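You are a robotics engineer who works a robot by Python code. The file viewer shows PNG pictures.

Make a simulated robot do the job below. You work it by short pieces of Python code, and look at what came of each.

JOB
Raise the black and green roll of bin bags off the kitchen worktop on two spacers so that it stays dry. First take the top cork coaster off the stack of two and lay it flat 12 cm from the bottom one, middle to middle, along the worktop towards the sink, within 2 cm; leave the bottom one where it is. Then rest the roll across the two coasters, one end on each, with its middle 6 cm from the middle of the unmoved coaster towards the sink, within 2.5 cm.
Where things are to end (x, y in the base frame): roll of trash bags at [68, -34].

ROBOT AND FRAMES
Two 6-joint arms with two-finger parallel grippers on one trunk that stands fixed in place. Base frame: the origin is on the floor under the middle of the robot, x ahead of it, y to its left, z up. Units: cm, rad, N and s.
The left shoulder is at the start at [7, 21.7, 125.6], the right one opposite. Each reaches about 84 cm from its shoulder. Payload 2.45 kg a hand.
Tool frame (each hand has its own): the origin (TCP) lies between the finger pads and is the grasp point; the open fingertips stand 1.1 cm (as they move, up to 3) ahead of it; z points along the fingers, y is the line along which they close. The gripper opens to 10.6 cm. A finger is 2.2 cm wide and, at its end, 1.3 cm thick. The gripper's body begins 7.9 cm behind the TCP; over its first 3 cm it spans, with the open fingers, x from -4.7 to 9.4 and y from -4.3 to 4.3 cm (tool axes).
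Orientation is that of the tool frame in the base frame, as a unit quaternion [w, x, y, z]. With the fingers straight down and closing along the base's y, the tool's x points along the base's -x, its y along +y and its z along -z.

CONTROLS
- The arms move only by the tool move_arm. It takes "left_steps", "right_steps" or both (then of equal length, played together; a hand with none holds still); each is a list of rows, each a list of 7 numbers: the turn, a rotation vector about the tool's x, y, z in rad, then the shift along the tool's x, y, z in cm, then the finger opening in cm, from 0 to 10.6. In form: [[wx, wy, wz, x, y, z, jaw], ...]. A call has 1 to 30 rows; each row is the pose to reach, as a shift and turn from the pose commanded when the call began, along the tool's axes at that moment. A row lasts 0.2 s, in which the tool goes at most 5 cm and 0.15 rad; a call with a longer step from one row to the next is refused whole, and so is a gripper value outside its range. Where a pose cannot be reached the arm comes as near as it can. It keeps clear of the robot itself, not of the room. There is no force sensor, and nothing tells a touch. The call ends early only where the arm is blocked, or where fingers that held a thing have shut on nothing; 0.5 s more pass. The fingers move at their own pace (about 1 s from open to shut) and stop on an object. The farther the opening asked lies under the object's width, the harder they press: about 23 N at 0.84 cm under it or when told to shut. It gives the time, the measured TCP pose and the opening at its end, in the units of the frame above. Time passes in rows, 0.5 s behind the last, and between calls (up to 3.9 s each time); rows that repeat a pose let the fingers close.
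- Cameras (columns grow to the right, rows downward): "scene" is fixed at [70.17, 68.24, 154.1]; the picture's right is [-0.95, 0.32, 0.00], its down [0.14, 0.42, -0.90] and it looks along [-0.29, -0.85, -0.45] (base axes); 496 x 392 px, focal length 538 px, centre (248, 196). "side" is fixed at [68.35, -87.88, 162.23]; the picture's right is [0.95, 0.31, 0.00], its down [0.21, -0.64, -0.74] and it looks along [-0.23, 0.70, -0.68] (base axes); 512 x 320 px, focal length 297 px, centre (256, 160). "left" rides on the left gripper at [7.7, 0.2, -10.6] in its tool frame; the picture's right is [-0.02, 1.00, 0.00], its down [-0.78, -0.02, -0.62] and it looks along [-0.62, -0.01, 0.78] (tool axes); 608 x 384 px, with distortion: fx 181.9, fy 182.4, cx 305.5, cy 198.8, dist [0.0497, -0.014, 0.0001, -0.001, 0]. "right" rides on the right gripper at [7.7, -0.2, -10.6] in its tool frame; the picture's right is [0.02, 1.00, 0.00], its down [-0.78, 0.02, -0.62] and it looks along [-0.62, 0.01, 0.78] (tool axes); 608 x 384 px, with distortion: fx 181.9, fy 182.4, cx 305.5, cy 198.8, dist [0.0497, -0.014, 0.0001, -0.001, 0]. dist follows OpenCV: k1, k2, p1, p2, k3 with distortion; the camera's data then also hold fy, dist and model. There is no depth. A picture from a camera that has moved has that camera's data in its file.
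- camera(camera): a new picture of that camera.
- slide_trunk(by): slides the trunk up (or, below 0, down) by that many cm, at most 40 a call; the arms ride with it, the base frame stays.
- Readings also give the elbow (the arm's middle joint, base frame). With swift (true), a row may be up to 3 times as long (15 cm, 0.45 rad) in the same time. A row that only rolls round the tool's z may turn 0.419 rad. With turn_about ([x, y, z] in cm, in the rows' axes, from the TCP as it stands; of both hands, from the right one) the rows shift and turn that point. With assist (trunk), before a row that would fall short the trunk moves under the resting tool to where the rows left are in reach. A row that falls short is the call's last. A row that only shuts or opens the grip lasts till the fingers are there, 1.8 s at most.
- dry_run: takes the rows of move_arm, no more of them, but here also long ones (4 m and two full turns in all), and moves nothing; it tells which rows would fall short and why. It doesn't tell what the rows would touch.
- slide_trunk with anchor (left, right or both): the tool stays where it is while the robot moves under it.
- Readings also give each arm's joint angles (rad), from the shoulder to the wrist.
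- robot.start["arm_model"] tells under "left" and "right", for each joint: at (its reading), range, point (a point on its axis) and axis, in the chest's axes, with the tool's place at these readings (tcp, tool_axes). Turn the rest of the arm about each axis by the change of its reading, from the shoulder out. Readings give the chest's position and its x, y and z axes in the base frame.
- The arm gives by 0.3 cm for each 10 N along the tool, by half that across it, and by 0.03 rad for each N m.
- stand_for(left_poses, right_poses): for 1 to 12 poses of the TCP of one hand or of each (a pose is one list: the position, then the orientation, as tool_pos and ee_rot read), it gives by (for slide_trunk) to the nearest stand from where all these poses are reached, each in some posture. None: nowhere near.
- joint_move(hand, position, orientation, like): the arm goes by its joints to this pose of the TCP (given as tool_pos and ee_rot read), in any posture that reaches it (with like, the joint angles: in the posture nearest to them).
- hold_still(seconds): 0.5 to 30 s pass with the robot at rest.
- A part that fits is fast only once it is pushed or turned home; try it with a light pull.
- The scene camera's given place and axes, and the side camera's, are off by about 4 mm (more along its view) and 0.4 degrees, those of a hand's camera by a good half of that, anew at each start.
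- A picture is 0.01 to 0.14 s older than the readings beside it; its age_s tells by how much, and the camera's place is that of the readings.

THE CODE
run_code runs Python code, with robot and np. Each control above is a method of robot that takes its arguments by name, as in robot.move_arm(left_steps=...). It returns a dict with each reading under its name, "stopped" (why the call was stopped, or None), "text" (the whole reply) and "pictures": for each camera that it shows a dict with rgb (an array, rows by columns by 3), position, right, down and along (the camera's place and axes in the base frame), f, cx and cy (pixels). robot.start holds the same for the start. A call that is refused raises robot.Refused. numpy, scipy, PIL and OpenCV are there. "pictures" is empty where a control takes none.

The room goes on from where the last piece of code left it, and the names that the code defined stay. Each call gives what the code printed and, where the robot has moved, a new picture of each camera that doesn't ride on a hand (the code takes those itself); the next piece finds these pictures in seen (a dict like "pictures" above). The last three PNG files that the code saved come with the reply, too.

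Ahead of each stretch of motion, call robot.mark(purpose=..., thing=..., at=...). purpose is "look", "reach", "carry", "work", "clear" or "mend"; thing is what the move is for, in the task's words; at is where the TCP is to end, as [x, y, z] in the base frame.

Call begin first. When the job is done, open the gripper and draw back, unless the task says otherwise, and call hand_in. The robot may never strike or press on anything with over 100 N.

Request:
begin()

```text
The code runs in /workdir/runs/start0.
time: 0.0
left_tool_pos: [40.11, 33.61, 118.81]
left_ee_rot: [0.0, 0.0, 1.0, 0.0]
left_finger_gap: 10.61
left_joint angles: [0.026, 2.433, 0.0, 2.016, 2.389, -1.262, 0.298]
left_elbow: [9.32, 40.83, 148.47]
right_tool_pos: [38.41, -46.74, 124.23]
right_ee_rot: [-0.001, -0.001, 1.0, -0.001]
right_finger_gap: 10.58
right_joint angles: [0.25, 2.021, 0.0, 1.726, 2.051, -1.751, 0.141]
right_elbow: [6.76, -48.51, 138.76]
trunk travel left (down, up): [-72.9, 21.1]
chest position: [0.22, -0.1, 125.59]
chest axes: [[1.0, 0.0004, -0.0019], [-0.0004, 1.0, 0.0005], [0.0019, -0.0005, 1.0]]
at 0 s; pictures: scene, side
```

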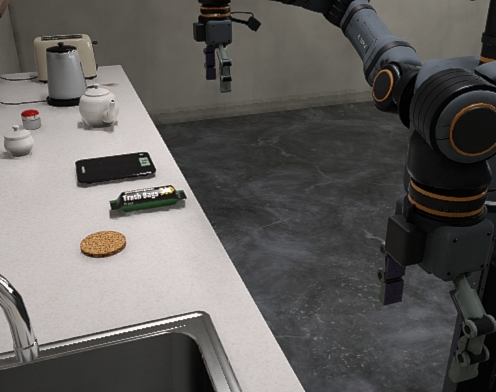

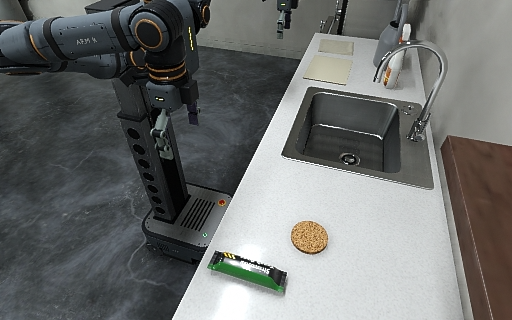

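```python
from PIL import Image
import cv2
print(robot.start.keys())
P=robot.start['pictures']
for k,v in P.items():
    print(k,{a:b for a,b in v.items() if a!='rgb'}, v['rgb'].shape)
def crop(rgb,box,s,name):
    im=Image.fromarray(rgb).crop(box); im=im.resize((im.width*s,im.height*s),Image.BICUBIC); im.save(name)
crop(P['scene']['rgb'],(60,140,210,280),7,'a.png')
crop(P['side']['rgb'],(195,205,345,305),7,'b.png')
print(robot.start['arm_model'])
r=robot.camera(camera='right')
print({a:b for a,b in r['pictures']['right'].items() if a!='rgb'})
Image.fromarray(r['pictures']['right']['rgb']).resize((1216,768)).save('c.png')
```

```text
dict_keys(['stopped', 'text', 'time', 'left_tool_pos', 'left_ee_rot', 'left_finger_gap', 'left_joint angles', 'left_elbow', 'right_tool_pos', 'right_ee_rot', 'right_finger_gap', 'right_joint angles', 'right_elbow', 'trunk travel left (down, up)', 'chest position', 'chest axes', 'pictures', 'arm_model'])
scene {'position': array([ 70.17,  68.24, 154.1 ]), 'right': array([-0.9464,  0.3231,  0.    ]), 'down': array([ 0.1438,  0.4211, -0.8955]), 'along': array([-0.2894, -0.8475, -0.445 ]), 'f': 538.5, 'cx': 248.0, 'cy': 196.0, 'age_s': 0.067} (392, 496, 3)
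right {'position': array([ 30.77, -46.87, 134.8 ]), 'right': array([-2.170e-02,  9.998e-01,  9.000e-04]), 'down': array([0.7838, 0.0164, 0.6208]), 'along': array([ 0.6206,  0.0141, -0.784 ]), 'f': 181.9, 'cx': 305.5, 'cy': 198.8, 'fy': 182.4, 'dist': array([ 0.0497, -0.014 ,  0.0001, -0.001 ,  0.    ]), 'model': 'radial', 'age_s': 0.04} (384, 608, 3)
left {'position': array([ 32.47,  33.79, 129.38]), 'right': array([2.080e-02, 9.998e-01, 4.000e-04]), 'down': array([ 0.7839, -0.0165,  0.6206]), 'along': array([ 0.6204, -0.0125, -0.7841]), 'f': 181.9, 'cx': 305.5, 'cy': 198.8, 'fy': 182.4, 'dist': array([ 0.0497, -0.014 ,  0.0001, -0.001 ,  0.    ]), 'model': 'radial', 'age_s': 0.017} (384, 608, 3)
side {'position': array([ 68.35, -87.88, 162.23]), 'right': array([0.9501, 0.3119, 0.    ]), 'down': array([ 0.2112, -0.6434, -0.7358]), 'along': array([-0.2295,  0.6991, -0.6772]), 'f': 297.0, 'cx': 256.0, 'cy': 160.0, 'age_s': 0.102} (320, 512, 3)
{'left': {'at': [0.02583, 2.43281, 0.0, 2.01655, 2.38936, -1.261, 0.29915], 'range': [[-1.15192, 2.96706], [-0.40143, 2.56563], [0.0, 0.0], [0.03491, 2.51327], [-2.86234, 2.86234], [-2.00713, 0.95993], [-3.00197, 3.00197]], 'point': [[6.76, 14.83, 0.05], [6.76, 21.73, 0.05], [6.57, 27.54, 6.82], [9.09, 41.11, 22.7], [19.71, 39.95, 21.65], [39.68, 33.8, 15.03], [39.69, 33.79, 9.53]], 'axis': [[0.0, -1.0, 0.0005], [0.9996, 0.0, 0.0278], [0.0, 0.0, 0.0], [0.0181, 0.7588, -0.6511], [-0.911, 0.2808, 0.302], [-0.2947, -0.9556, -0.0005], [-0.003, 0.0004, 1.0]], 'slides': [False, False, False, False, False, False, False], 'tcp': [39.74, 33.79, -6.67], 'tool_axes': [[-1.0, 0.0, -0.003], [0.0, 1.0, -0.0004], [0.003, -0.0004, -1.0]]}, 'right': {'at': [0.24958, 2.02127, 0.0, 1.72561, 2.05129, -1.74969, 0.14102], 'range': [[-1.15192, 2.96706], [-0.40143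, 2.56563], [0.0, 0.0], [0.03491, 2.51327], [-2.86234, 2.86234], [-2.00713, 0.95993], [-3.00197, 3.00197]], 'point': [[6.76, -14.71, 0.06], [6.76, -21.61, 0.07], [5.79, -29.64, 3.84], [6.4, -48.39, 13.36], [16.57, -49.59, 16.58], [37.92, -46.55, 20.54], [37.93, -46.55, 15.04]], 'axis': [[0.0, -1.0, 0.0005], [-0.9686, -0.0001, -0.2488], [0.0, 0.0, 0.0], [-0.224, 0.4357, 0.8718], [0.9737, 0.1389, 0.1807], [0.141, -0.99, 0.0009], [0.0029, -0.0005, -1.0]], 'slides': [False, False, False, False, False, False, False], 'tcp': [37.98, -46.56, -1.16], 'tool_axes': [[-1.0, -0.0004, -0.0029], [-0.0004, 1.0, -0.0005], [0.0029, -0.0005, -1.0]]}}
{'position': array([ 30.77, -46.87, 134.8 ]), 'right': array([-2.170e-02,  9.998e-01,  9.000e-04]), 'down': array([0.7838, 0.0164, 0.6208]), 'along': array([ 0.6206,  0.0141, -0.784 ]), 'f': 181.9, 'cx': 305.5, 'cy': 198.8, 'fy': 182.4, 'dist': array([ 0.0497, -0.014 ,  0.0001, -0.001 ,  0.    ]), 'model': 'radial', 'age_s': 0.04}
at 0 s; pictures: a.png, b.png, c.png
```

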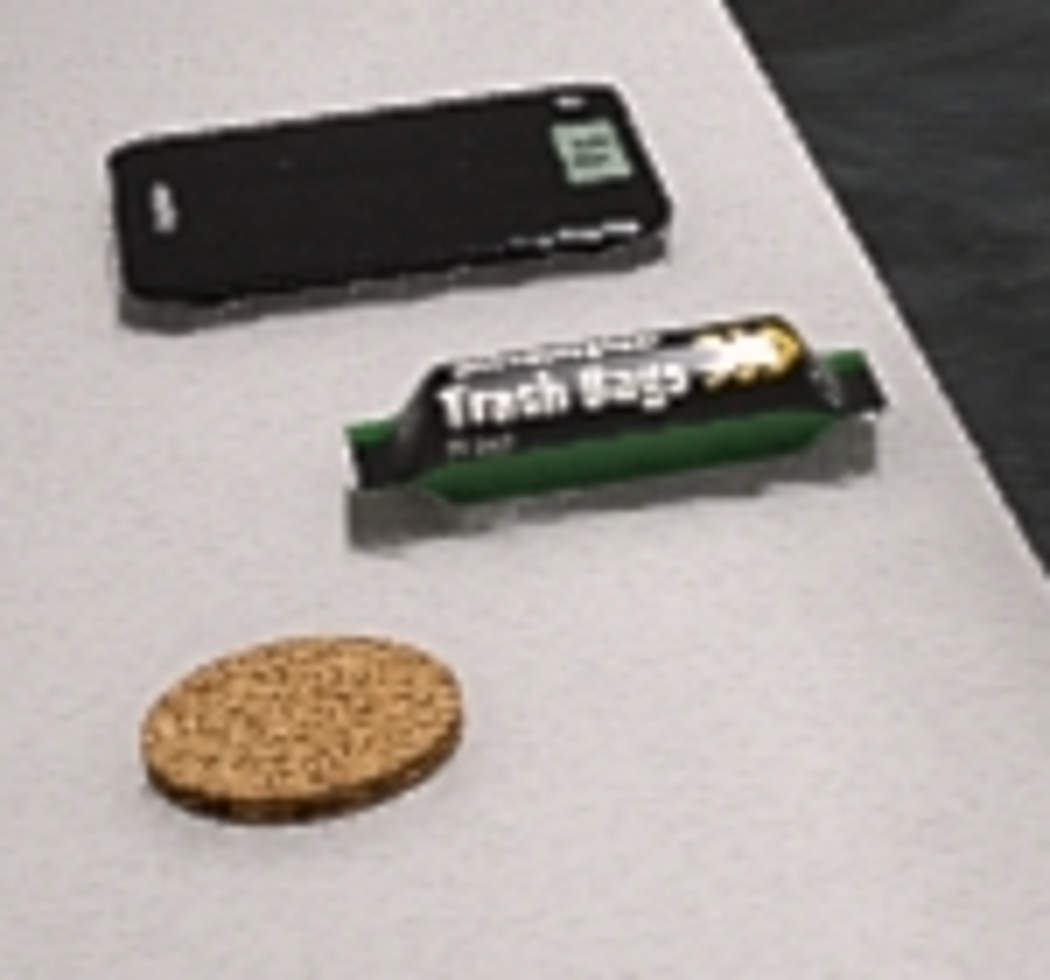

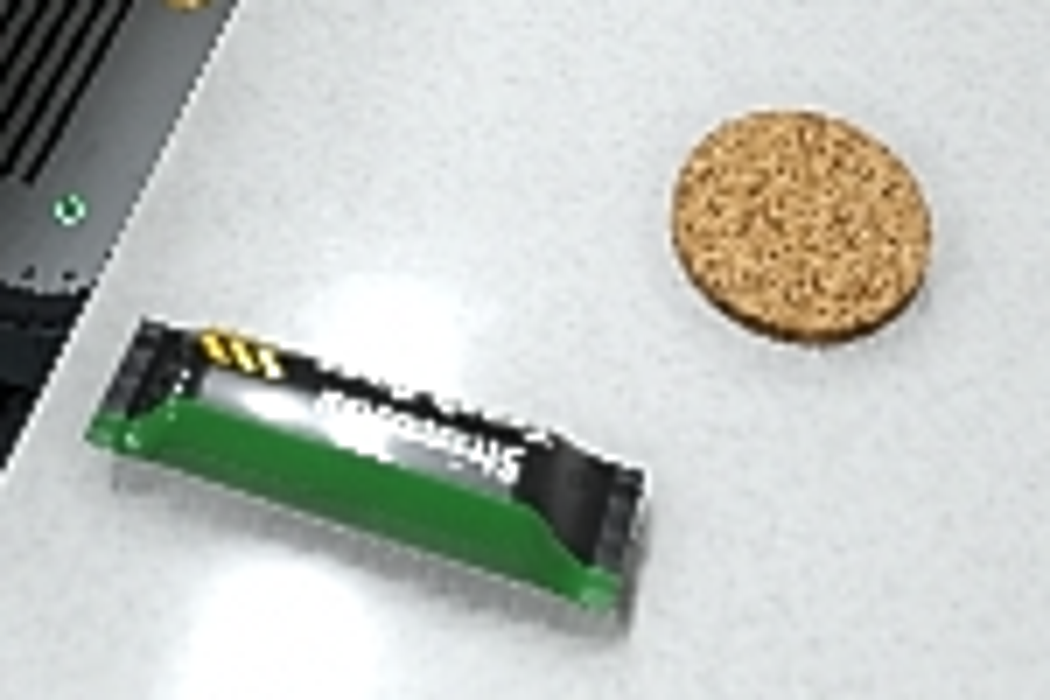

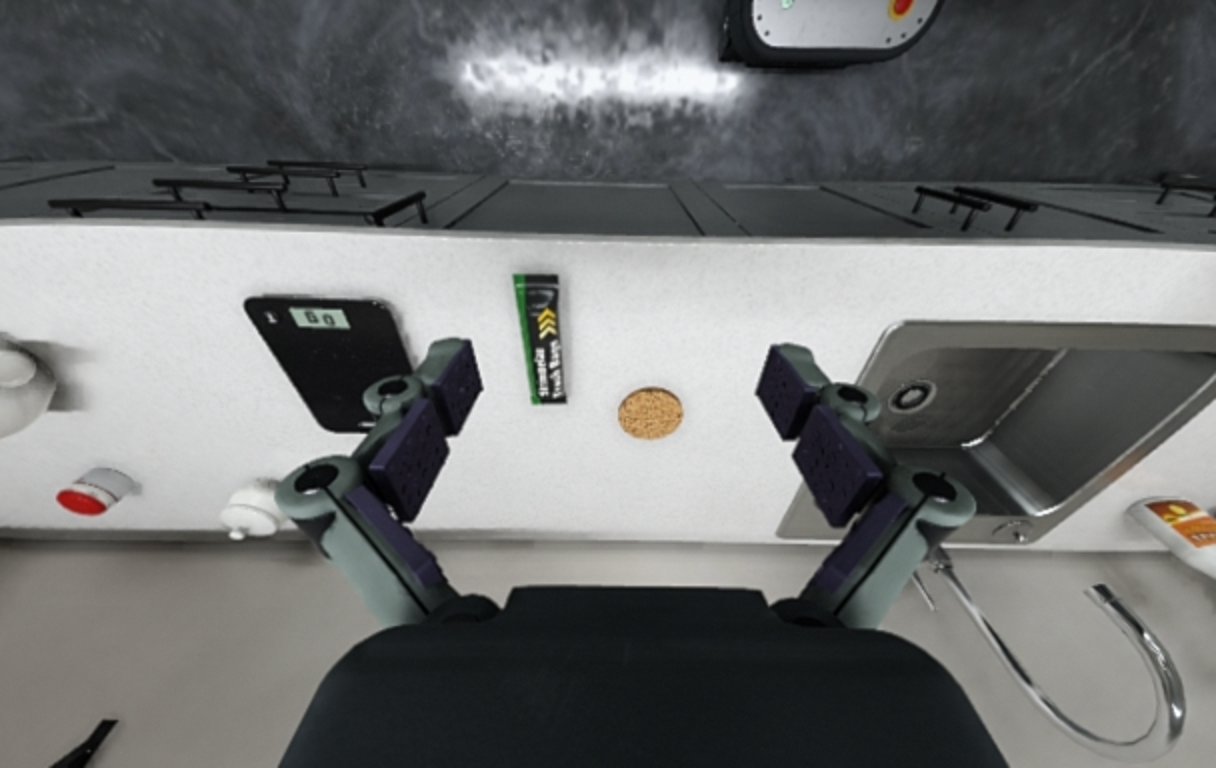

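```python
from scipy.spatial.transform import Rotation as Rot
from scipy.optimize import least_squares
def ray(c,u,v):
    if 'dist' in c:
        K=np.array([[c['f'],0,c['cx']],[0,c['fy'],c['cy']],[0,0,1]])
        x,y=cv2.undistortPointsIter(np.array([[[u,v]]],float),K,np.array(c['dist']),None,None,(3,100,1e-9))[0,0]
    else:
        x=(u-c['cx'])/c['f'];y=(v-c['cy'])/c['f']
    d=c['along']+x*c['right']+y*c['down']
    return np.array(c['position']),d/np.linalg.norm(d)
def proj(c,p):
    p=np.atleast_2d(p).astype(float)-c['position']
    q=np.stack([p@c['right'],p@c['down'],p@c['along']],1)
    if 'dist' in c:
        K=np.array([[c['f'],0,c['cx']],[0,c['fy'],c['cy']],[0,0,1]])
        return cv2.projectPoints(q,np.zeros(3),np.zeros(3),K,np.array(c['dist']))[0][:,0]
    return np.stack([c['cx']+c['f']*q[:,0]/q[:,2],c['cy']+c['f']*q[:,1]/q[:,2]],1)
def onz(c,u,v,z):
    o,d=ray(c,u,v);return o+d*(z-o[2])/d[2]
def tri(*obs):
    A=np.zeros((3,3));b=np.zeros(3);rs=[]
    for c,u,v in obs:
        o,d=ray(c,u,v);M=np.eye(3)-np.outer(d,d);A+=M;b+=M@o;rs.append((o,M))
    p=np.linalg.solve(A,b)
    return p.round(2),[round(float(np.linalg.norm(M@(p-o))),2) for o,M in rs]
S=P['scene'];D=P['side'];R0=r['pictures']['right'];L0=P['left']
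s=lambda x,y:(S,60+x/7-.5,140+y/7-.5)
d=lambda x,y:(D,195+x/7-.5,205+y/7-.5)
h=lambda x,y:(R0,x/2-.5,y/2-.5)
print('coaster',tri(s(302,717),d(802,220),h(651,414)))
print('roll near -y',tri(s(862,352),d(85,437),h(513,275)))
print('roll near +y',tri(s(888,408),d(143,318),h(559,275)))
print('roll far -y',tri(s(345,428),d(612,610),h(532,404)))
print('roll far +y',tri(s(358,488),d(648,468),h(567,403)))
crop(R0['rgb'],(240,120,360,235),8,'a.png')
crop(L0['rgb'],(0,0,608,384),2,'b.png')
```

```text
coaster (array([ 67.77, -39.79,  91.58]), [0.24, 0.14, 0.18])
roll near -y (array([ 45.61, -57.51,  93.13]), [0.4, 0.13, 0.47])
roll near +y (array([ 45.64, -52.47,  93.05]), [0.21, 0.11, 0.27])
roll far -y (array([ 64.61, -57.58,  93.06]), [0.48, 0.14, 0.44])
roll far +y (array([ 64.56, -52.46,  93.06]), [0.32, 0.19, 0.31])
at 0 s; pictures: a.png, b.png
```

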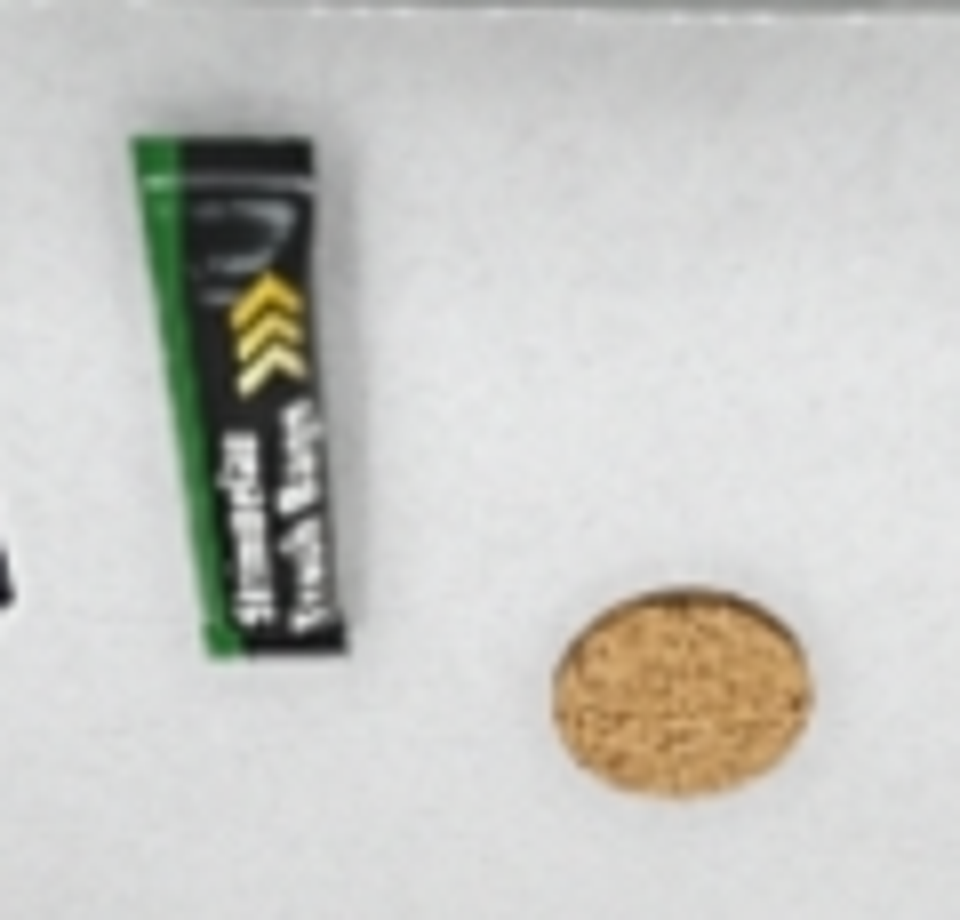

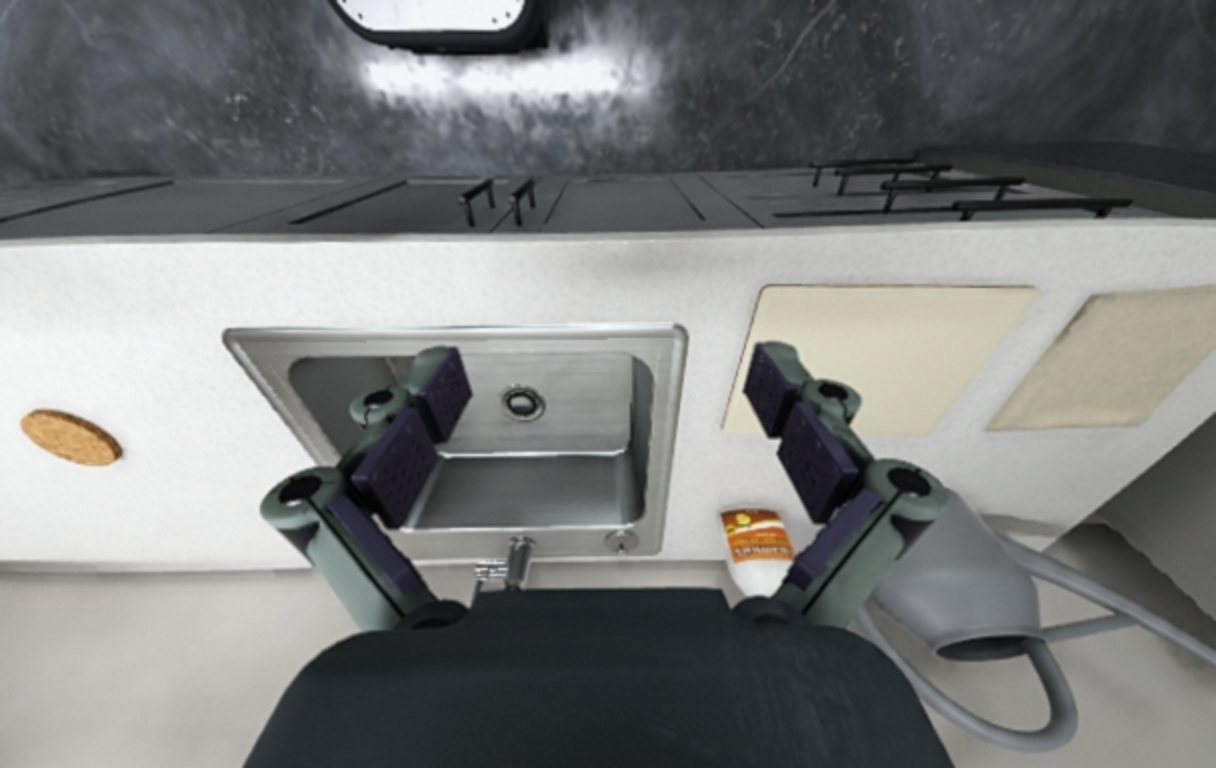

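```python
from scipy import ndimage as ndi
def cork_outline(c,p,win=40,up=8):
    u,v=proj(c,p)[0]; x0=int(max(u-win,0));y0=int(max(v-win,0))
    im=c['rgb'][y0:int(v+win),x0:int(u+win)].astype(np.float32)
    im=cv2.resize(im,None,fx=up,fy=up,interpolation=cv2.INTER_CUBIC)
    b=im[...,2]
    cu,cv_=int((u-x0+.5)*up),int((v-y0+.5)*up)
    bg=np.percentile(b,60)
    m0=ndi.binary_fill_holes((im[...,0]-b)>35); l,_=ndi.label(m0); m0=l==l[cv_,cu]
    ring=ndi.binary_dilation(m0,iterations=5*up)&~ndi.binary_dilation(m0,iterations=3*up)
    bg=np.median(b[ring]); fg=np.median(b[m0])*.8
    m=ndi.binary_fill_holes((b<(bg+fg)/2)|ndi.binary_erosion(m0,iterations=up)); l,_=ndi.label(m); m=l==l[cv_,cu]
    ct=max(cv2.findContours(m.astype(np.uint8),cv2.RETR_EXTERNAL,cv2.CHAIN_APPROX_NONE)[0],key=len)[:,0].astype(float)
    return (ct[::8]+.5)/up-.5+[x0,y0]
th=np.linspace(0,2*np.pi,120,endpoint=False)
def cyl(x,y,r,z0,z1):
    return np.concatenate([np.stack([x+r*np.cos(th),y+r*np.sin(th),0*th+z],1) for z in (z0,z1)])
from scipy.spatial import ConvexHull
def sil_res(c,ct,pts):
    H=ConvexHull(proj(c,pts)).equations
    return (ct@H[:,:2].T+H[:,2]).max(1)
p0=[67.8,-39.8,91.5]
cams=[S,D,R0,L0]
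cts=[cork_outline(c,p0) for c in cams]
def f(q):
    out=[]
    for i,(c,ct) in enumerate(zip(cams,cts)):
        off=q[5+2*i:7+2*i]
        out.append(sil_res(c,ct+off,cyl(q[0],q[1],q[2],q[3]-q[4],q[3]))/.6)
        out.append(off/(c['f']*(0.008 if i<2 else .005)))
    return np.concatenate(out)
o=least_squares(f,[67.8,-39.8,4.7,91.5,1.0]+[0]*8);print(o.x.round(2),np.std(o.fun))
# worktop edge
for u in (100,200,305,400,500):
    col=R0['rgb'][105:130,u].mean(1); print(u,col.round())
print(onz(S,*s(722,0)[1:],90.7),onz(S,*s(1050,578)[1:],90.7),onz(D,*d(240,0)[1:],90.7),onz(D,*d(0,482)[1:],90.7))
```

```text
[ 67.81 -40.31   4.94  92.51   1.03  -1.84  -4.92  -0.37   0.27  -0.84
   0.39   1.32   0.7 ] 0.29181625793547766
100 [ 30.  30.  19.   7.  36. 112. 151. 159. 171. 217. 225. 220. 219. 222.
 225. 223. 221. 224. 226. 225. 225. 224. 223. 219. 221.]
200 [ 45.  64.  67.  65.  65.  65.  49.  50.  78. 132. 148. 147. 171. 222.
 220. 216. 214. 213. 213. 216. 217. 216. 217. 216. 217.]
305 [ 72.  70.  69.  69.  67.  68.  66.  65.  66.  67.  66.  68.  90. 136.
 140. 157. 193. 188. 187. 191. 193. 196. 195. 196. 197.]
400 [ 59.  58.  58.  59.  58.  57.  56.  57.  57.  55.  57.  55.  53.  78.
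 134. 151. 166. 207. 216. 208. 207. 206. 207. 210. 213.]
500 [ 73.  73.  72.  72.  70.  70.  68.  67.  64.  66.  66.  66.  63.  62.
  97. 125. 129. 157. 210. 229. 225. 219. 221. 223. 223.]
[  42.27117271 -102.05142147   90.7       ] [ 42.28714766 -42.13751331  90.7       ] [ 42.46901334 -35.72822522  90.7       ] [ 42.54428344 -58.84007432  90.7       ]
at 0 s; pictures: none, as the robot has not moved
```

```python
def f(q):
    out=[]
    for i,(c,ct) in enumerate(zip(cams,cts)):
        off=q[5+2*i:7+2*i]
        out.append(sil_res(c,ct+off,cyl(q[0],q[1],q[2],q[3]-q[4],q[3]))/.3/np.sqrt(len(ct)/6))
        out.append(off/(c['f']*(0.006 if i<2 else .004)))
    return np.concatenate(out)
o=least_squares(f,[67.8,-39.8,4.7,91.5,1.0]+[0]*8);print(o.x.round(2),np.std(o.fun))
q=o.x
def overlay(c,p,ptsl,win=30,up=10,ct=None,off=(0,0)):
    u,v=proj(c,p)[0]; x0=int(max(u-win,0));y0=int(max(v-win,0))
    im=cv2.resize(c['rgb'][y0:y0+2*win,x0:x0+2*win],None,fx=up,fy=up,interpolation=cv2.INTER_CUBIC).copy()
    for pts in ptsl:
        for a in (proj(c,pts)-off-[x0,y0]+.5)*up: cv2.circle(im,(int(a[0]),int(a[1])),1,(0,0,255),-1)
    if ct is not None:
        for a in (ct-[x0,y0]+.5)*up: cv2.circle(im,(int(a[0]),int(a[1])),1,(0,255,0),-1)
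    return im
ims=[overlay(c,p0,[cyl(q[0],q[1],q[2],q[3]-q[4],q[3])],ct=ct,off=q[5+2*i:7+2*i]) for i,(c,ct) in enumerate(zip(cams,cts))]
Image.fromarray(np.vstack([np.hstack(ims[:2]),np.hstack(ims[2:])])).save('a.png')
```

```text
[ 6.759e+01 -4.023e+01  4.940e+00  9.258e+01  1.020e+00 -8.400e-01
 -5.160e+00 -1.070e+00 -3.300e-01 -4.800e-01  1.000e-02  5.800e-01
  2.900e-01] 0.17491469045607466
at 0 s; pictures: a.png
```

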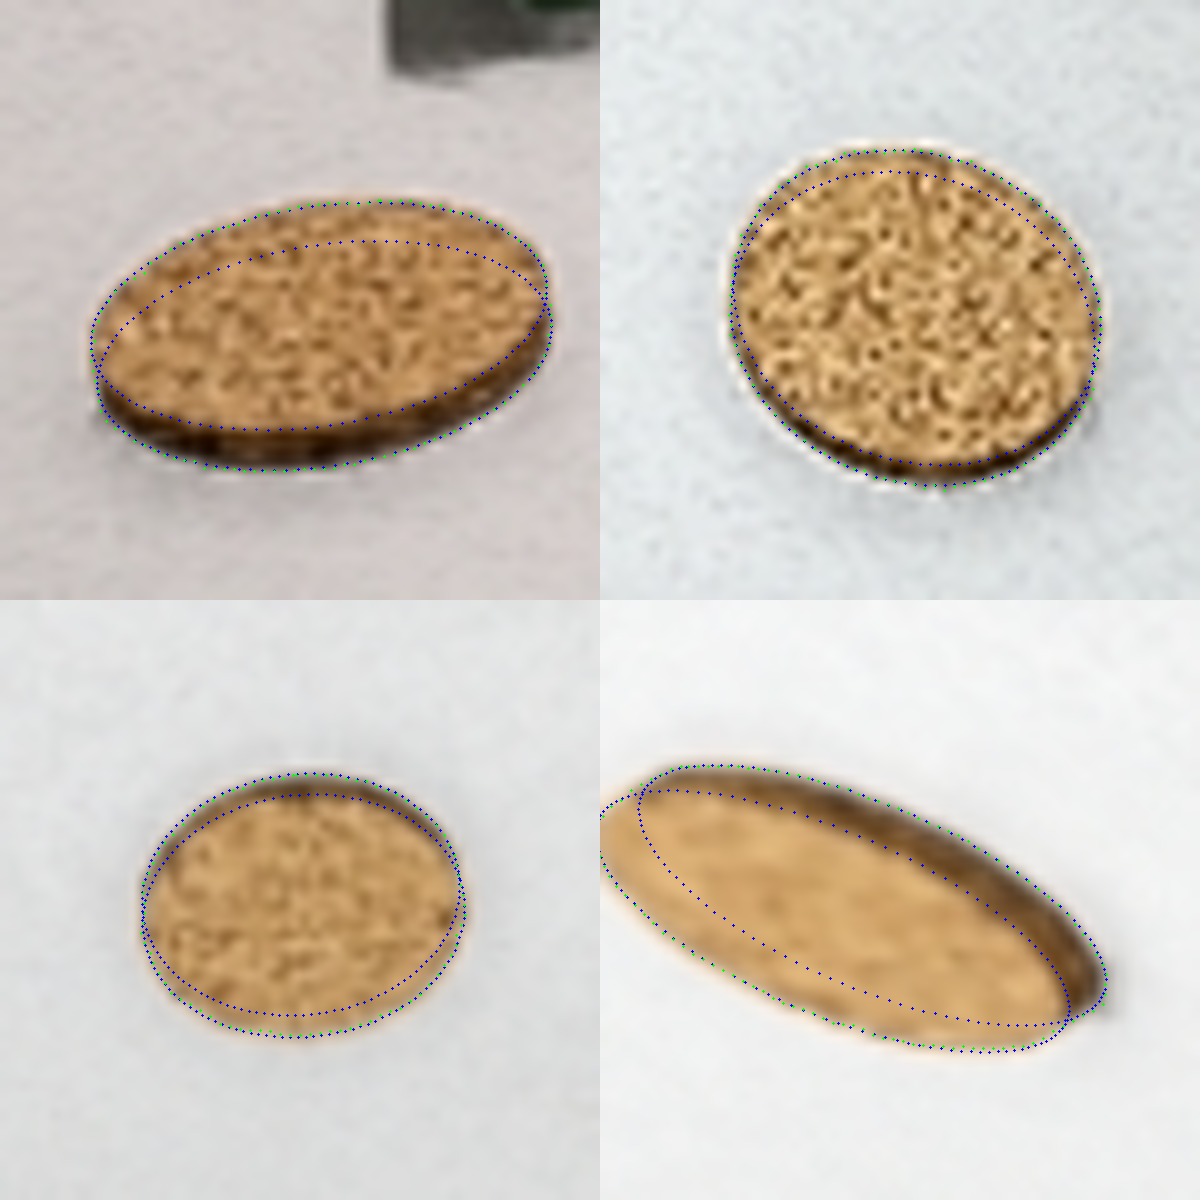

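```python
np.set_printoptions(suppress=True,precision=3,linewidth=150)
Rdown=Rot.from_quat([0,1,0,0])
def Q(R): x,y,z,w=R.as_quat(); return [w,x,y,z]
def RQ(q): return Rot.from_quat([q[1],q[2],q[3],q[0]])
def ori(yaw,tilt,roll=0): # yaw about z, forward lean about the closing line, side lean
    return Rot.from_euler('z',yaw,degrees=True)*Rot.from_euler('y',-tilt,degrees=True)*Rot.from_euler('x',roll,degrees=True)*Rdown
def pose(p,R): return [float(a) for a in list(p)+Q(R)]
for t in (0,3,6,10,15):
    R=ori(0,t)
    try:
        a=robot.stand_for(right_poses=[pose([67.7,-40,93.5],R),pose([67.7,-40,100],R),pose([67.7,-28,93],R)])
        print(t,R.apply([0,0,1]),a['text'])
    except robot.Refused as e: print(t,e)
for yaw in (90,-90):
  for t in (0,4,8):
    R=Rot.from_euler('y',-t,degrees=True)*ori(yaw,0)
    a=robot.stand_for(right_poses=[pose([67.7,-34,95],R),pose([67.7,-34,100],R)])
    print(yaw,t,a['text'])
```

```text
0 [ 0.  0. -1.] by: None
3 [ 0.052  0.    -0.999] by: None
6 [ 0.105  0.    -0.995] by: None
10 [ 0.174  0.    -0.985] by: None
15 [ 0.259  0.    -0.966] by: -10.0
90 0 by: None
90 4 by: None
90 8 by: None
-90 0 by: None
-90 4 by: None
-90 8 by: None
at 0 s; pictures: scene, side
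```

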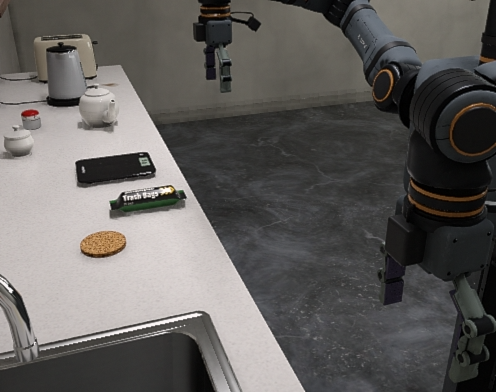

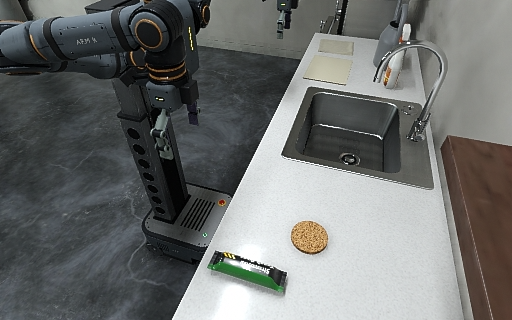

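```python
M=robot.start['arm_model']['right']
def fk(qj,chest=(0.22,-0.1,125.59)):
    T=np.eye(4);pts=[]
    for i in range(7):
        pts.append(T[:3,:3]@np.array(M['point'][i])+T[:3,3]+chest)
        ax=np.array(M['axis'][i])
        if np.linalg.norm(ax)<.5: continue
        Ri=Rot.from_rotvec(ax/np.linalg.norm(ax)*(qj[i]-M['at'][i])).as_matrix();p=np.array(M['point'][i])
        A=np.eye(4);A[:3,:3]=Ri;A[:3,3]=p-Ri@p;T=T@A
    return T[:3,:3]@np.array(M['tcp'])+T[:3,3]+chest, Rot.from_matrix(T[:3,:3]@np.array(M['tool_axes']).T),pts
idx=[0,1,3,4,5,6];lo=np.array(M['range'])[idx,0];hi=np.array(M['range'])[idx,1]
def ik(p,R,q0,dz=0):
    ch=(0.22,-0.1,125.59+dz)
    def g(x):
        qj=np.zeros(7);qj[idx]=x;a,B,_=fk(qj,ch);return np.r_[a-p,30*(B*R.inv()).as_rotvec()]
    o=least_squares(g,np.clip(np.array(q0)[idx],lo+1e-4,hi-1e-4),bounds=(lo,hi));qj=np.zeros(7);qj[idx]=o.x
    return qj,round(float(np.linalg.norm(o.fun)),2),fk(qj,ch)[2][3]
q0=np.array(M['at'])
for dz in (0,-5,-10):
  for t in (12,15,18,22,26):
    print(dz,t,ik([67.7,-40,93.5],ori(0,t),q0,dz), ik([67.7,-40,93.5],ori(-17,t),q0,dz)[:2])
for yaw in (90,-90):
  for t in (8,12,16,20):
    R=Rot.from_euler('y',-t,degrees=True)*ori(yaw,0)
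    Rp=Rot.from_euler('z',-yaw,degrees=True)*R
    print(yaw,t,ik([67.7,-34,95],R,q0,-10),ik([55,-55,95],Rp,q0,-10)[:2],Rp.apply([0,0,1]))
```

```text
0 12 (array([-0.992,  2.566,  0.   ,  1.341,  2.862, -0.459, -0.309]), 8.86, array([ 29.472, -37.914, 136.87 ])) (array([ 0.973,  0.311,  0.   ,  0.744,  0.162, -1.53 ,  0.066]), 0.0)
0 15 (array([-0.989,  2.566,  0.   ,  1.362,  2.862, -0.404, -0.307]), 8.21, array([ 29.436, -37.913, 136.941])) (array([ 0.904,  0.318,  0.   ,  0.855,  0.177, -1.521,  0.083]), 0.0)
0 18 (array([-0.987,  2.566,  0.   ,  1.383,  2.862, -0.347, -0.306]), 7.59, array([ 29.409, -37.913, 136.995])) (array([ 0.843,  0.326,  0.   ,  0.948,  0.189, -1.502,  0.1  ]), 0.0)
0 22 (array([ 0.778,  0.382,  0.   ,  1.023,  0.354, -1.454, -0.197]), 0.0, array([ 28.49 , -32.798, 108.105])) (array([ 0.771,  0.336,  0.   ,  1.053,  0.201, -1.465,  0.122]), 0.0)
0 26 (array([ 0.71 ,  0.402,  0.   ,  1.109,  0.394, -1.402, -0.177]), 0.0, array([ 27.102, -33.347, 106.858])) (array([ 0.705,  0.345,  0.   ,  1.142,  0.207, -1.419,  0.144]), 0.0)
-5 12 (array([-0.915,  2.566,  0.   ,  1.32 ,  2.862, -0.562, -0.309]), 8.02, array([ 28.536, -37.913, 133.578])) (array([-0.93 ,  2.566,  0.   ,  1.299,  2.862, -0.565, -0.026]), 8.52)
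-5 15 (array([-0.91 ,  2.566,  0.   ,  1.342,  2.862, -0.507, -0.307]), 7.31, array([ 28.476, -37.913, 133.678])) (array([-0.926,  2.566,  0.   ,  1.322,  2.849, -0.507, -0.017]), 7.98)
-5 18 (array([-0.906,  2.566,  0.   ,  1.364,  2.862, -0.451, -0.306]), 6.63, array([ 28.426, -37.913, 133.761])) (array([-0.917,  2.566,  0.   ,  1.353,  2.812, -0.443,  0.015]), 7.46)
-5 22 (array([-0.903,  2.566,  0.   ,  1.394,  2.862, -0.374, -0.304]), 5.76, array([ 28.375, -37.913, 133.843])) (array([-0.907,  2.566,  0.   ,  1.394,  2.747, -0.357,  0.073]), 6.8)
-5 26 (array([-0.9  ,  2.566,  0.   ,  1.423,  2.862, -0.294, -0.302]), 4.94, array([ 28.346, -37.913, 133.891])) (array([-0.9  ,  2.566,  0.   ,  1.434,  2.645, -0.271,  0.169]), 6.2)
-10 12 (array([-0.838,  2.566,  0.   ,  1.296,  2.862, -0.665, -0.308]), 7.61, array([ 27.478, -37.912, 130.199])) (array([-0.837,  2.566,  0.   ,  1.301,  2.819, -0.654,  0.012]), 8.25)
-10 15 (array([-0.832,  2.566,  0.   ,  1.318,  2.862, -0.612, -0.307]), 6.87, array([ 27.388, -37.912, 130.325])) (array([-0.825,  2.566,  0.   ,  1.334,  2.785, -0.592,  0.04 ]), 7.68)
-10 18 (array([-0.826,  2.566,  0.   ,  1.341,  2.862, -0.557, -0.305]), 6.14, array([ 27.309, -37.912, 130.434])) (array([-0.814,  2.566,  0.   ,  1.367,  2.745, -0.53 ,  0.075]), 7.14)
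-10 22 (array([-0.82 ,  2.566,  0.   ,  1.371,  2.862, -0.481, -0.304]), 5.21, array([ 27.222, -37.912, 130.554])) (array([-0.802,  2.566,  0.   ,  1.41 ,  2.677, -0.447,  0.137]), 6.45)
-10 26 (array([-0.816,  2.566,  0.   ,  1.401,  2.862, -0.403, -0.302]), 4.31, array([ 27.156, -37.912, 130.642])) (array([-0.792,  2.566,  0.   ,  1.452,  2.579, -0.364,  0.228]), 5.8)
90 8 (array([-0.738,  2.566,  0.   ,  1.433,  2.862, -0.665, -1.838]), 11.25, array([ 25.935, -37.911, 132.161])) (array([-0.901,  2.47 ,  0.   ,  1.039,  2.552, -1.085, -0.291]), 0.0) [ 0.    -0.139 -0.99 ]
90 12 (array([-0.731,  2.566,  0.   ,  1.46 ,  2.862, -0.595, -1.841]), 10.29, array([ 25.812, -37.911, 132.301])) (array([-0.878,  2.484,  0.   ,  1.098,  2.457, -1.046, -0.208]), 0.0) [ 0.    -0.208 -0.978]
90 16 (array([-0.725,  2.566,  0.   ,  1.488,  2.862, -0.523, -1.843]), 9.37, array([ 25.709, -37.911, 132.416])) (array([-0.861,  2.499,  0.   ,  1.152,  2.364, -1.015, -0.121]), 0.0) [ 0.    -0.276 -0.961]
90 20 (array([-0.719,  2.566,  0.   ,  1.517,  2.859, -0.449, -1.843]), 8.47, array([ 25.616, -37.911, 132.521])) (array([-0.851,  2.517,  0.   ,  1.199,  2.271, -0.992, -0.033]), 0.0) [ 0.    -0.342 -0.94 ]
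-90 8 (array([-0.738,  2.566,  0.   ,  1.433,  2.862, -0.664,  1.303]), 11.25, array([ 25.933, -37.911, 132.163])) (array([-0.998,  2.415,  0.   ,  0.833,  2.862, -1.268, -0.534]), 0.97) [ 0.     0.139 -0.99 ]
-90 12 (array([-0.731,  2.566,  0.   ,  1.46 ,  2.862, -0.595,  1.301]), 10.3, array([ 25.81 , -37.911, 132.303])) (array([-0.953,  2.38 ,  0.   ,  0.88 ,  2.862, -1.268, -0.543]), 2.2) [ 0.     0.208 -0.978]
-90 16 (array([-0.725,  2.566,  0.   ,  1.488,  2.862, -0.523,  1.299]), 9.37, array([ 25.708, -37.911, 132.418])) (array([-0.91 ,  2.343,  0.   ,  0.923,  2.862, -1.271, -0.551]), 3.41) [ 0.     0.276 -0.961]
-90 20 (array([-0.719,  2.566,  0.   ,  1.517,  2.859, -0.449,  1.299]), 8.48, array([ 25.614, -37.911, 132.522])) (array([-0.869,  2.305,  0.   ,  0.96 ,  2.862, -1.277, -0.559]), 4.61) [ 0.     0.342 -0.94 ]
at 0 s; pictures: none, as the robot has not moved
```

```python
qd=np.array([0.9,0.32,0,0.85,0.18,-1.52,0.08])
for dz in (0,-5,-10):
  for t in (0,4,8,12,15):
    print(dz,t,[ik(p,ori(-17,t),qd,dz)[:2] for p in ([67.7,-40,93.5],[67.7,-40,103])])
for dz in (0,-6):
 for yaw in (90,-90):
  for t in (0,4,8,12):
    R=Rot.from_euler('y',-t,degrees=True)*ori(yaw,0)
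    Rp=Rot.from_euler('z',-yaw,degrees=True)*R
    qq=qd.copy();qq[6]=-np.radians(yaw)
    print(dz,yaw,t,ik([67.7,-34,95],R,qq,dz)[:2],ik([55,-55,95],Rp,qd,dz)[:2])
```

```text
0 0 [(array([ 1.293,  0.29 ,  0.   ,  0.191,  0.078, -1.466,  0.012]), 1.63), (array([ 1.449,  0.294,  0.   ,  0.191,  0.035, -1.629,  0.007]), 0.93)]
0 4 [(array([ 1.289,  0.29 ,  0.   ,  0.191,  0.079, -1.416,  0.012]), 0.42), (array([ 1.331,  0.299,  0.   ,  0.406,  0.07 , -1.679,  0.018]), 0.0)]
0 8 [(array([ 1.094,  0.3  ,  0.   ,  0.539,  0.131, -1.513,  0.04 ]), 0.0), (array([ 1.178,  0.312,  0.   ,  0.682,  0.117, -1.737,  0.043]), 0.0)]
0 12 [(array([ 0.973,  0.311,  0.   ,  0.744,  0.162, -1.53 ,  0.066]), 0.0), (array([ 1.08 ,  0.324,  0.   ,  0.85 ,  0.148, -1.741,  0.065]), 0.0)]
0 15 [(array([ 0.904,  0.318,  0.   ,  0.855,  0.177, -1.521,  0.083]), 0.0), (array([ 1.019,  0.333,  0.   ,  0.952,  0.166, -1.73 ,  0.081]), 0.0)]
-5 0 [(array([ 1.375,  0.293,  0.   ,  0.191,  0.056, -1.554,  0.009]), 1.12), (array([ 1.532,  0.293,  0.   ,  0.191,  0.011, -1.706,  0.005]), 1.03)]
-5 4 [(array([ 1.304,  0.295,  0.   ,  0.317,  0.076, -1.564,  0.016]), 0.0), (array([ 1.437,  0.297,  0.   ,  0.367,  0.039, -1.741,  0.011]), 0.0)]
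-5 8 [(array([ 1.119,  0.309,  0.   ,  0.647,  0.13 , -1.646,  0.045]), 0.0), (array([ 1.272,  0.311,  0.   ,  0.667,  0.092, -1.813,  0.033]), 0.0)]
-5 12 [(array([ 1.016,  0.32 ,  0.   ,  0.822,  0.159, -1.65 ,  0.069]), 0.0), (array([ 1.174,  0.323,  0.   ,  0.841,  0.125, -1.822,  0.054]), 0.0)]
-5 15 [(array([ 0.953,  0.329,  0.   ,  0.925,  0.176, -1.639,  0.085]), 0.0), (array([ 1.112,  0.332,  0.   ,  0.946,  0.145, -1.815,  0.069]), 0.0)]
-10 0 [(array([ 1.458,  0.294,  0.   ,  0.191,  0.033, -1.637,  0.007]), 0.93), (array([ 1.615,  0.291,  0.   ,  0.191, -0.013, -1.777,  0.003]), 1.45)]
-10 4 [(array([ 1.339,  0.299,  0.   ,  0.408,  0.068, -1.688,  0.018]), 0.0), (array([ 1.616,  0.291,  0.   ,  0.191, -0.014, -1.733,  0.003]), 0.23)]
-10 8 [(array([ 1.186,  0.312,  0.   ,  0.683,  0.115, -1.746,  0.042]), 0.0), (array([ 1.4  ,  0.304,  0.   ,  0.59 ,  0.053, -1.859,  0.019]), 0.0)]
-10 12 [(array([ 1.088,  0.324,  0.   ,  0.851,  0.146, -1.75 ,  0.064]), 0.0), (array([ 1.291,  0.316,  0.   ,  0.787,  0.09 , -1.882,  0.038]), 0.0)]
-10 15 [(array([ 1.027,  0.334,  0.   ,  0.953,  0.164, -1.739,  0.08 ]), 0.0), (array([ 1.227,  0.325,  0.   ,  0.901,  0.112, -1.881,  0.052]), 0.0)]
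0 90 0 (array([ 1.321,  0.199,  0.   ,  0.191,  0.049, -1.513, -1.766]), 0.27) (array([ 0.852,  0.669,  0.   ,  0.831,  0.43 , -1.782, -0.442]), 0.0)
0 90 4 (array([ 1.114,  0.212,  0.   ,  0.573,  0.106, -1.628, -1.749]), 0.0) (array([ 0.807,  0.66 ,  0.   ,  0.911,  0.385, -1.783, -0.412]), 0.0)
0 90 8 (array([ 1.003,  0.225,  0.   ,  0.767,  0.146, -1.644, -1.733]), 0.0) (array([ 0.768,  0.647,  0.   ,  0.98 ,  0.331, -1.782, -0.387]), 0.0)
0 90 12 (array([ 0.918,  0.239,  0.   ,  0.909,  0.181, -1.632, -1.717]), 0.0) (array([ 0.735,  0.632,  0.   ,  1.038,  0.27 , -1.78 , -0.367]), 0.0)
0 -90 0 (array([ 1.321,  0.199,  0.   ,  0.191,  0.049, -1.513,  1.376]), 0.27) (array([ 0.852,  0.669,  0.   ,  0.831,  0.43 , -1.782, -0.442]), 0.0)
0 -90 4 (array([ 1.114,  0.212,  0.   ,  0.573,  0.106, -1.628,  1.393]), 0.0) (array([ 0.908,  0.675,  0.   ,  0.735,  0.464, -1.778, -0.478]), 0.0)
0 -90 8 (array([ 1.003,  0.225,  0.   ,  0.767,  0.146, -1.644,  1.409]), 0.0) (array([ 0.98 ,  0.679,  0.   ,  0.612,  0.481, -1.766, -0.525]), 0.0)
0 -90 12 (array([ 0.918,  0.239,  0.   ,  0.909,  0.181, -1.632,  1.425]), 0.0) (array([ 1.093,  0.677,  0.   ,  0.427,  0.466, -1.733, -0.589]), 0.0)
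-6 90 0 (array([ 1.325,  0.203,  0.   ,  0.369,  0.05 , -1.7  , -1.762]), 0.0) (array([ 0.932,  0.689,  0.   ,  0.891,  0.414, -1.914, -0.439]), 0.0)
-6 90 4 (array([ 1.166,  0.217,  0.   ,  0.663,  0.101, -1.769, -1.745]), 0.0) (array([ 0.89 ,  0.68 ,  0.   ,  0.966,  0.369, -1.915, -0.418]), 0.0)
-6 90 8 (array([ 1.07 ,  0.231,  0.   ,  0.834,  0.141, -1.777, -1.729]), 0.0) (array([ 0.853,  0.668,  0.   ,  1.032,  0.317, -1.913, -0.401]), 0.0)
-6 90 12 (array([ 0.991,  0.246,  0.   ,  0.968,  0.177, -1.763, -1.712]), 0.0) (array([ 0.82 ,  0.654,  0.   ,  1.09 ,  0.258, -1.91 , -0.389]), 0.0)
-6 -90 0 (array([ 1.325,  0.203,  0.   ,  0.368,  0.05 , -1.7  ,  1.38 ]), 0.0) (array([ 0.932,  0.689,  0.   ,  0.891,  0.414, -1.914, -0.439]), 0.0)
-6 -90 4 (array([ 1.166,  0.217,  0.   ,  0.663,  0.101, -1.769,  1.397]), 0.0) (array([ 0.982,  0.696,  0.   ,  0.803,  0.448, -1.911, -0.465]), 0.0)
-6 -90 8 (array([ 1.07 ,  0.231,  0.   ,  0.834,  0.141, -1.777,  1.413]), 0.0) (array([ 1.042,  0.7  ,  0.   ,  0.698,  0.47 , -1.904, -0.499]), 0.0)
-6 -90 12 (array([ 0.991,  0.246,  0.   ,  0.967,  0.177, -1.763,  1.43 ]), 0.0) (array([ 1.123,  0.701,  0.   ,  0.561,  0.471, -1.886, -0.544]), 0.0)
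at 0 s; pictures: none, as the robot has not moved
```

```python
cmd_p=np.array(robot.start['right_tool_pos']);cmd_R=RQ(robot.start['right_ee_rot'])
def row(p,R,jaw,p0=None,R0_=None):
    p0=cmd_p if p0 is None else p0; R0_=cmd_R if R0_ is None else R0_
    return [float(a) for a in list((R0_.inv()*R).as_rotvec())+list(R0_.inv().apply(np.array(p)-p0))+[jaw]]
for p,R in (([67.7,-40,93.5],ori(-17,8)),([67.7,-40,93.5],ori(-17,12)),([67.7,-40,93.5],ori(-17,16)),([62,-40,106],ori(-17,8))):
    a=robot.dry_run(right_steps=[row(p,R,10.6)]);print(a['text']);print()
for yaw in (-17,-8):
  for t in (6,8,10,12,14):
    print(yaw,t,robot.stand_for(right_poses=[pose([67.7,-40,93.5],ori(yaw,t))])['text'])
for yaw in (90,-90):
  for t in (4,6,8,10,12,14):
    R=Rot.from_euler('y',-t,degrees=True)*ori(yaw,0)
    print(yaw,t,robot.stand_for(right_poses=[pose([67.7,-34,95],R)])['text'])
```

```text
right hand would fall short: row 1 (row 1: joint 2 at its end (1 is at the shoulder); short by 17.8 cm and 0.122 rad; another posture of the arm reaches the last pose; with assist the robot looks for a place from which the rows are in reach)

right hand would fall short: row 1 (row 1: joint 2 at its end (1 is at the shoulder); short by 16.8 cm and 0.14 rad; another posture of the arm reaches the last pose; with assist the robot looks for a place from which the rows are in reach)

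right hand would fall short: row 1 (row 1: joint 2 at its end (1 is at the shoulder); short by 15.6 cm and 0.157 rad; another posture of the arm reaches the last pose; with assist the robot looks for a place from which the rows are in reach)

right hand would fall short: row 1 (row 1: joint 2 at its end (1 is at the shoulder); short by 9.5 cm and 0.087 rad; another posture of the arm reaches the last pose; with assist the robot looks for a place from which the rows are in reach)

-17 6 by: None
-17 8 by: None
-17 10 by: None
-17 12 by: -10.0
-17 14 by: -10.0
-8 6 by: None
-8 8 by: None
-8 10 by: None
-8 12 by: -10.0
-8 14 by: -10.0
90 4 by: None
90 6 by: None
90 8 by: -10.0
90 10 by: -10.0
90 12 by: -10.0
90 14 by: -10.0
-90 4 by: None
-90 6 by: None
-90 8 by: -10.0
-90 10 by: -10.0
-90 12 by: -10.0
-90 14 by: -10.0
at 0 s; pictures: scene, side
```

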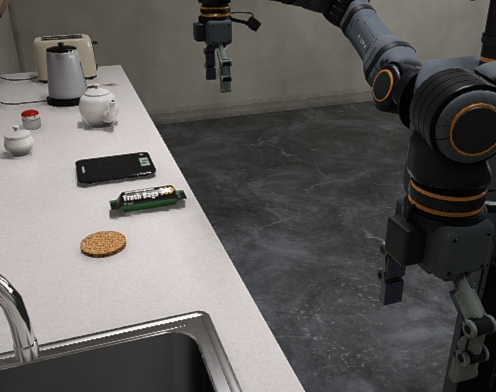

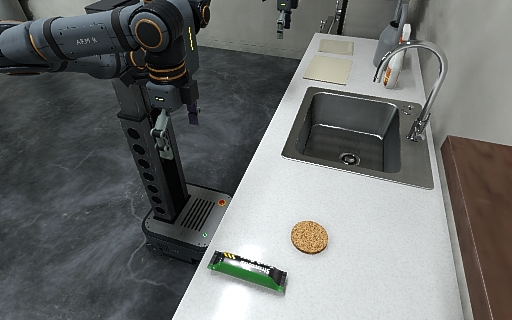

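```python
Rg=ori(-35,9)
p1=np.array([64.5,-39.5,106.])
q1,e,_=ik(p1,Rg,qd);print(q1,e)
for a in np.linspace(0,1,9):
    p,R,pts=fk(q0+(q1-q0)*a);print(p.round(1),R.apply([0,0,1]).round(2),pts[3].round(1))
for p in ([67.7,-40,98],[67.7,-40,93.5],[67.7,-28,93]): print(ik(p,Rg,q1))
```

```text
[ 1.046  0.328  0.     1.019  0.118 -1.939  0.387] 0.0
[ 38.2 -46.7 124.4] [ 0. -0. -1.] [  6.6 -48.5 139. ]
[ 40.5 -51.7 123.1] [ 0.13 -0.01 -0.99] [  7.3 -50.6 133.3]
[ 43.  -55.6 120.6] [ 0.22 -0.02 -0.97] [  9.3 -51.5 127.7]
[ 45.9 -58.  117.3] [ 0.27 -0.03 -0.96] [ 12.4 -51.  122.6]
[ 49.3 -58.3 113.5] [ 0.28 -0.03 -0.96] [ 16.3 -49.2 118.3]
[ 53.2 -56.5 109.8] [ 0.27 -0.03 -0.96] [ 20.7 -46.1 115.2]
[ 57.3 -52.5 107.1] [ 0.23 -0.03 -0.97] [ 25.3 -42.  113.5]
[ 61.2 -46.7 105.7] [ 0.18 -0.04 -0.98] [ 29.4 -37.  113.2]
[ 64.5 -39.5 106. ] [ 0.13 -0.09 -0.99] [ 32.9 -31.3 114.2]
(array([ 1.101,  0.291,  0.   ,  0.666,  0.075, -1.639,  0.37 ]), 0.0, array([ 33.751, -30.249, 115.455]))
(array([ 1.077,  0.283,  0.   ,  0.571,  0.076, -1.52 ,  0.371]), 0.0, array([ 33.555, -30.022, 114.78 ]))
(array([ 0.947,  0.081,  0.   ,  0.824, -0.034, -1.641,  0.544]), 0.0, array([ 32.807, -24.108, 110.796]))
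at 0 s; pictures: none, as the robot has not moved
```

```python
p1=np.array([65.5,-39.3,104.5]);q1,e,_=ik(p1,Rg,qd);print(q1)
robot.mark(purpose='reach',thing='top cork coaster',at=[67.7,-40.1,93.5])
a=robot.joint_move(hand='right',position=[float(x) for x in p1],orientation=[float(x) for x in Q(Rg)],like=[float(x) for x in q1])
print(a['text'])
views=[r]
r1=robot.camera(camera='right');views.append(r1);print(r1['text'])
crop(r1['pictures']['right']['rgb'],(0,0,608,384),2,'a.png')
```

```text
[ 1.061  0.312  0.     0.946  0.102 -1.879  0.386]
time: 4.1
left_tool_pos: [40.13, 33.66, 118.79]
left_ee_rot: [-0.001, 0.0, 1.0, 0.0]
left_finger_gap: 10.61
left_joint angles: [0.031, 2.428, 0.0, 2.021, 2.386, -1.265, 0.304]
left_elbow: [9.21, 41.01, 147.81]
right_tool_pos: [65.62, -39.27, 104.5]
right_ee_rot: [0.074, 0.3, 0.951, -0.022]
right_finger_gap: 10.58
right_joint angles: [1.051, 0.318, 0.0, 0.976, 0.112, -1.895, 0.389]
right_elbow: [32.92, -31.01, 114.12]
trunk travel left (down, up): [-72.9, 21.1]
chest position: [0.26, 0.1, 125.65]
chest axes: [[1.0, 0.0, -0.0031], [0.0, 1.0, -0.0001], [0.0031, 0.0001, 1.0]]
taken
at 4 s; pictures: scene, side, a.png
```

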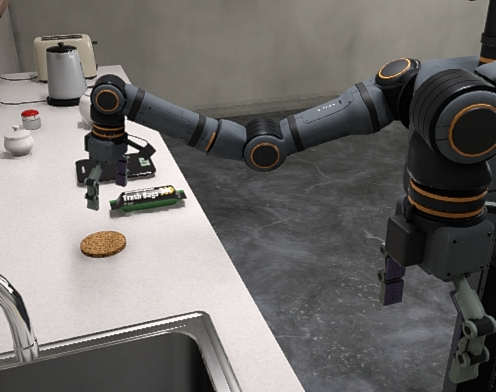

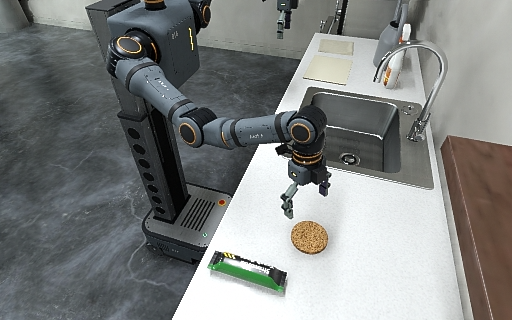

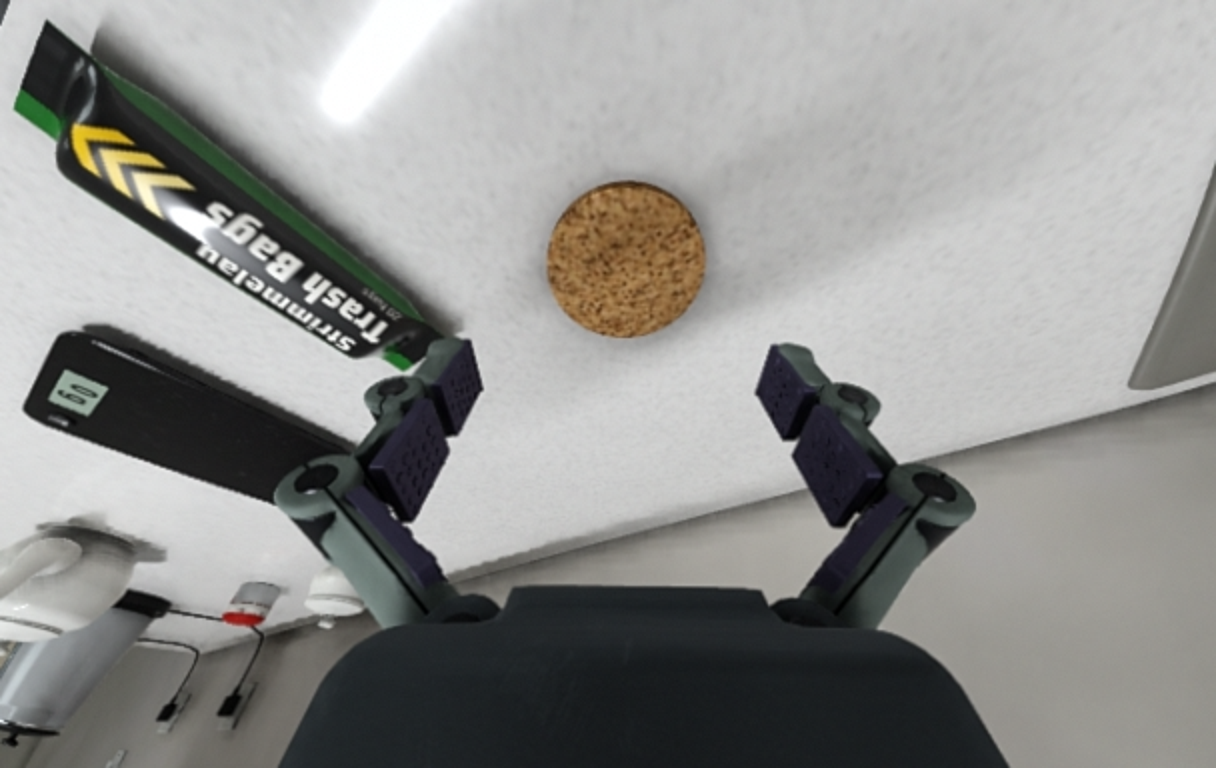

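```python
R1=r1['pictures']['right']
ct1=cork_outline(R1,[67.7,-40.1,92.4],win=60)
cams=[S,D,R0,L0,R1];cts=cts[:4]+[ct1]
def f(q):
    out=[]
    for i,(c,ct) in enumerate(zip(cams,cts)):
        off=q[5+2*i:7+2*i]
        out.append(sil_res(c,ct+off,cyl(q[0],q[1],q[2],q[3]-q[4],q[3]))/.3/np.sqrt(len(ct)/6))
        out.append(off/(c['f']*(0.006 if i<2 else .004)))
    return np.concatenate(out)
o=least_squares(f,[67.8,-39.8,4.9,92.4,1.0]+[0]*10);print(o.x.round(2),np.std(o.fun));q=o.x
Image.fromarray(overlay(R1,[67.7,-40.1,92.4],[cyl(q[0],q[1],q[2],q[3]-q[4],q[3])],win=50,ct=ct1,off=q[13:15])).save('a.png')
def tool(a): return np.array(a['right_tool_pos']),RQ(a['right_ee_rot'])
tp,tR=tool(a); a1=a
tips=np.array([[x,y,z] for y in (-5.3,5.3) for x in (1.1,-1.1) for z in np.linspace(1.1,-1.1,12)])
tw=tp+tR.apply(tips)
def bright(c,g=.55):
    c=dict(c);c['rgb']=(255*(c['rgb']/255.)**g).astype(np.uint8);return c
Image.fromarray(np.hstack([overlay(bright(R1),tp+tR.apply([0,y,0]),[tw],win=35) for y in (-5.3,5.3)])).save('b.png')
print(tR.inv().apply(R1['position']-tp))
```

```text
[ 67.85 -40.12   4.92  92.52   1.04  -1.94  -4.45  -0.09  -0.29  -0.22   0.48   1.91   0.72  -1.11   0.5 ] 0.203363400216863
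[  7.819  -0.31  -10.55 ]
at 4 s; pictures: a.png, b.png
```

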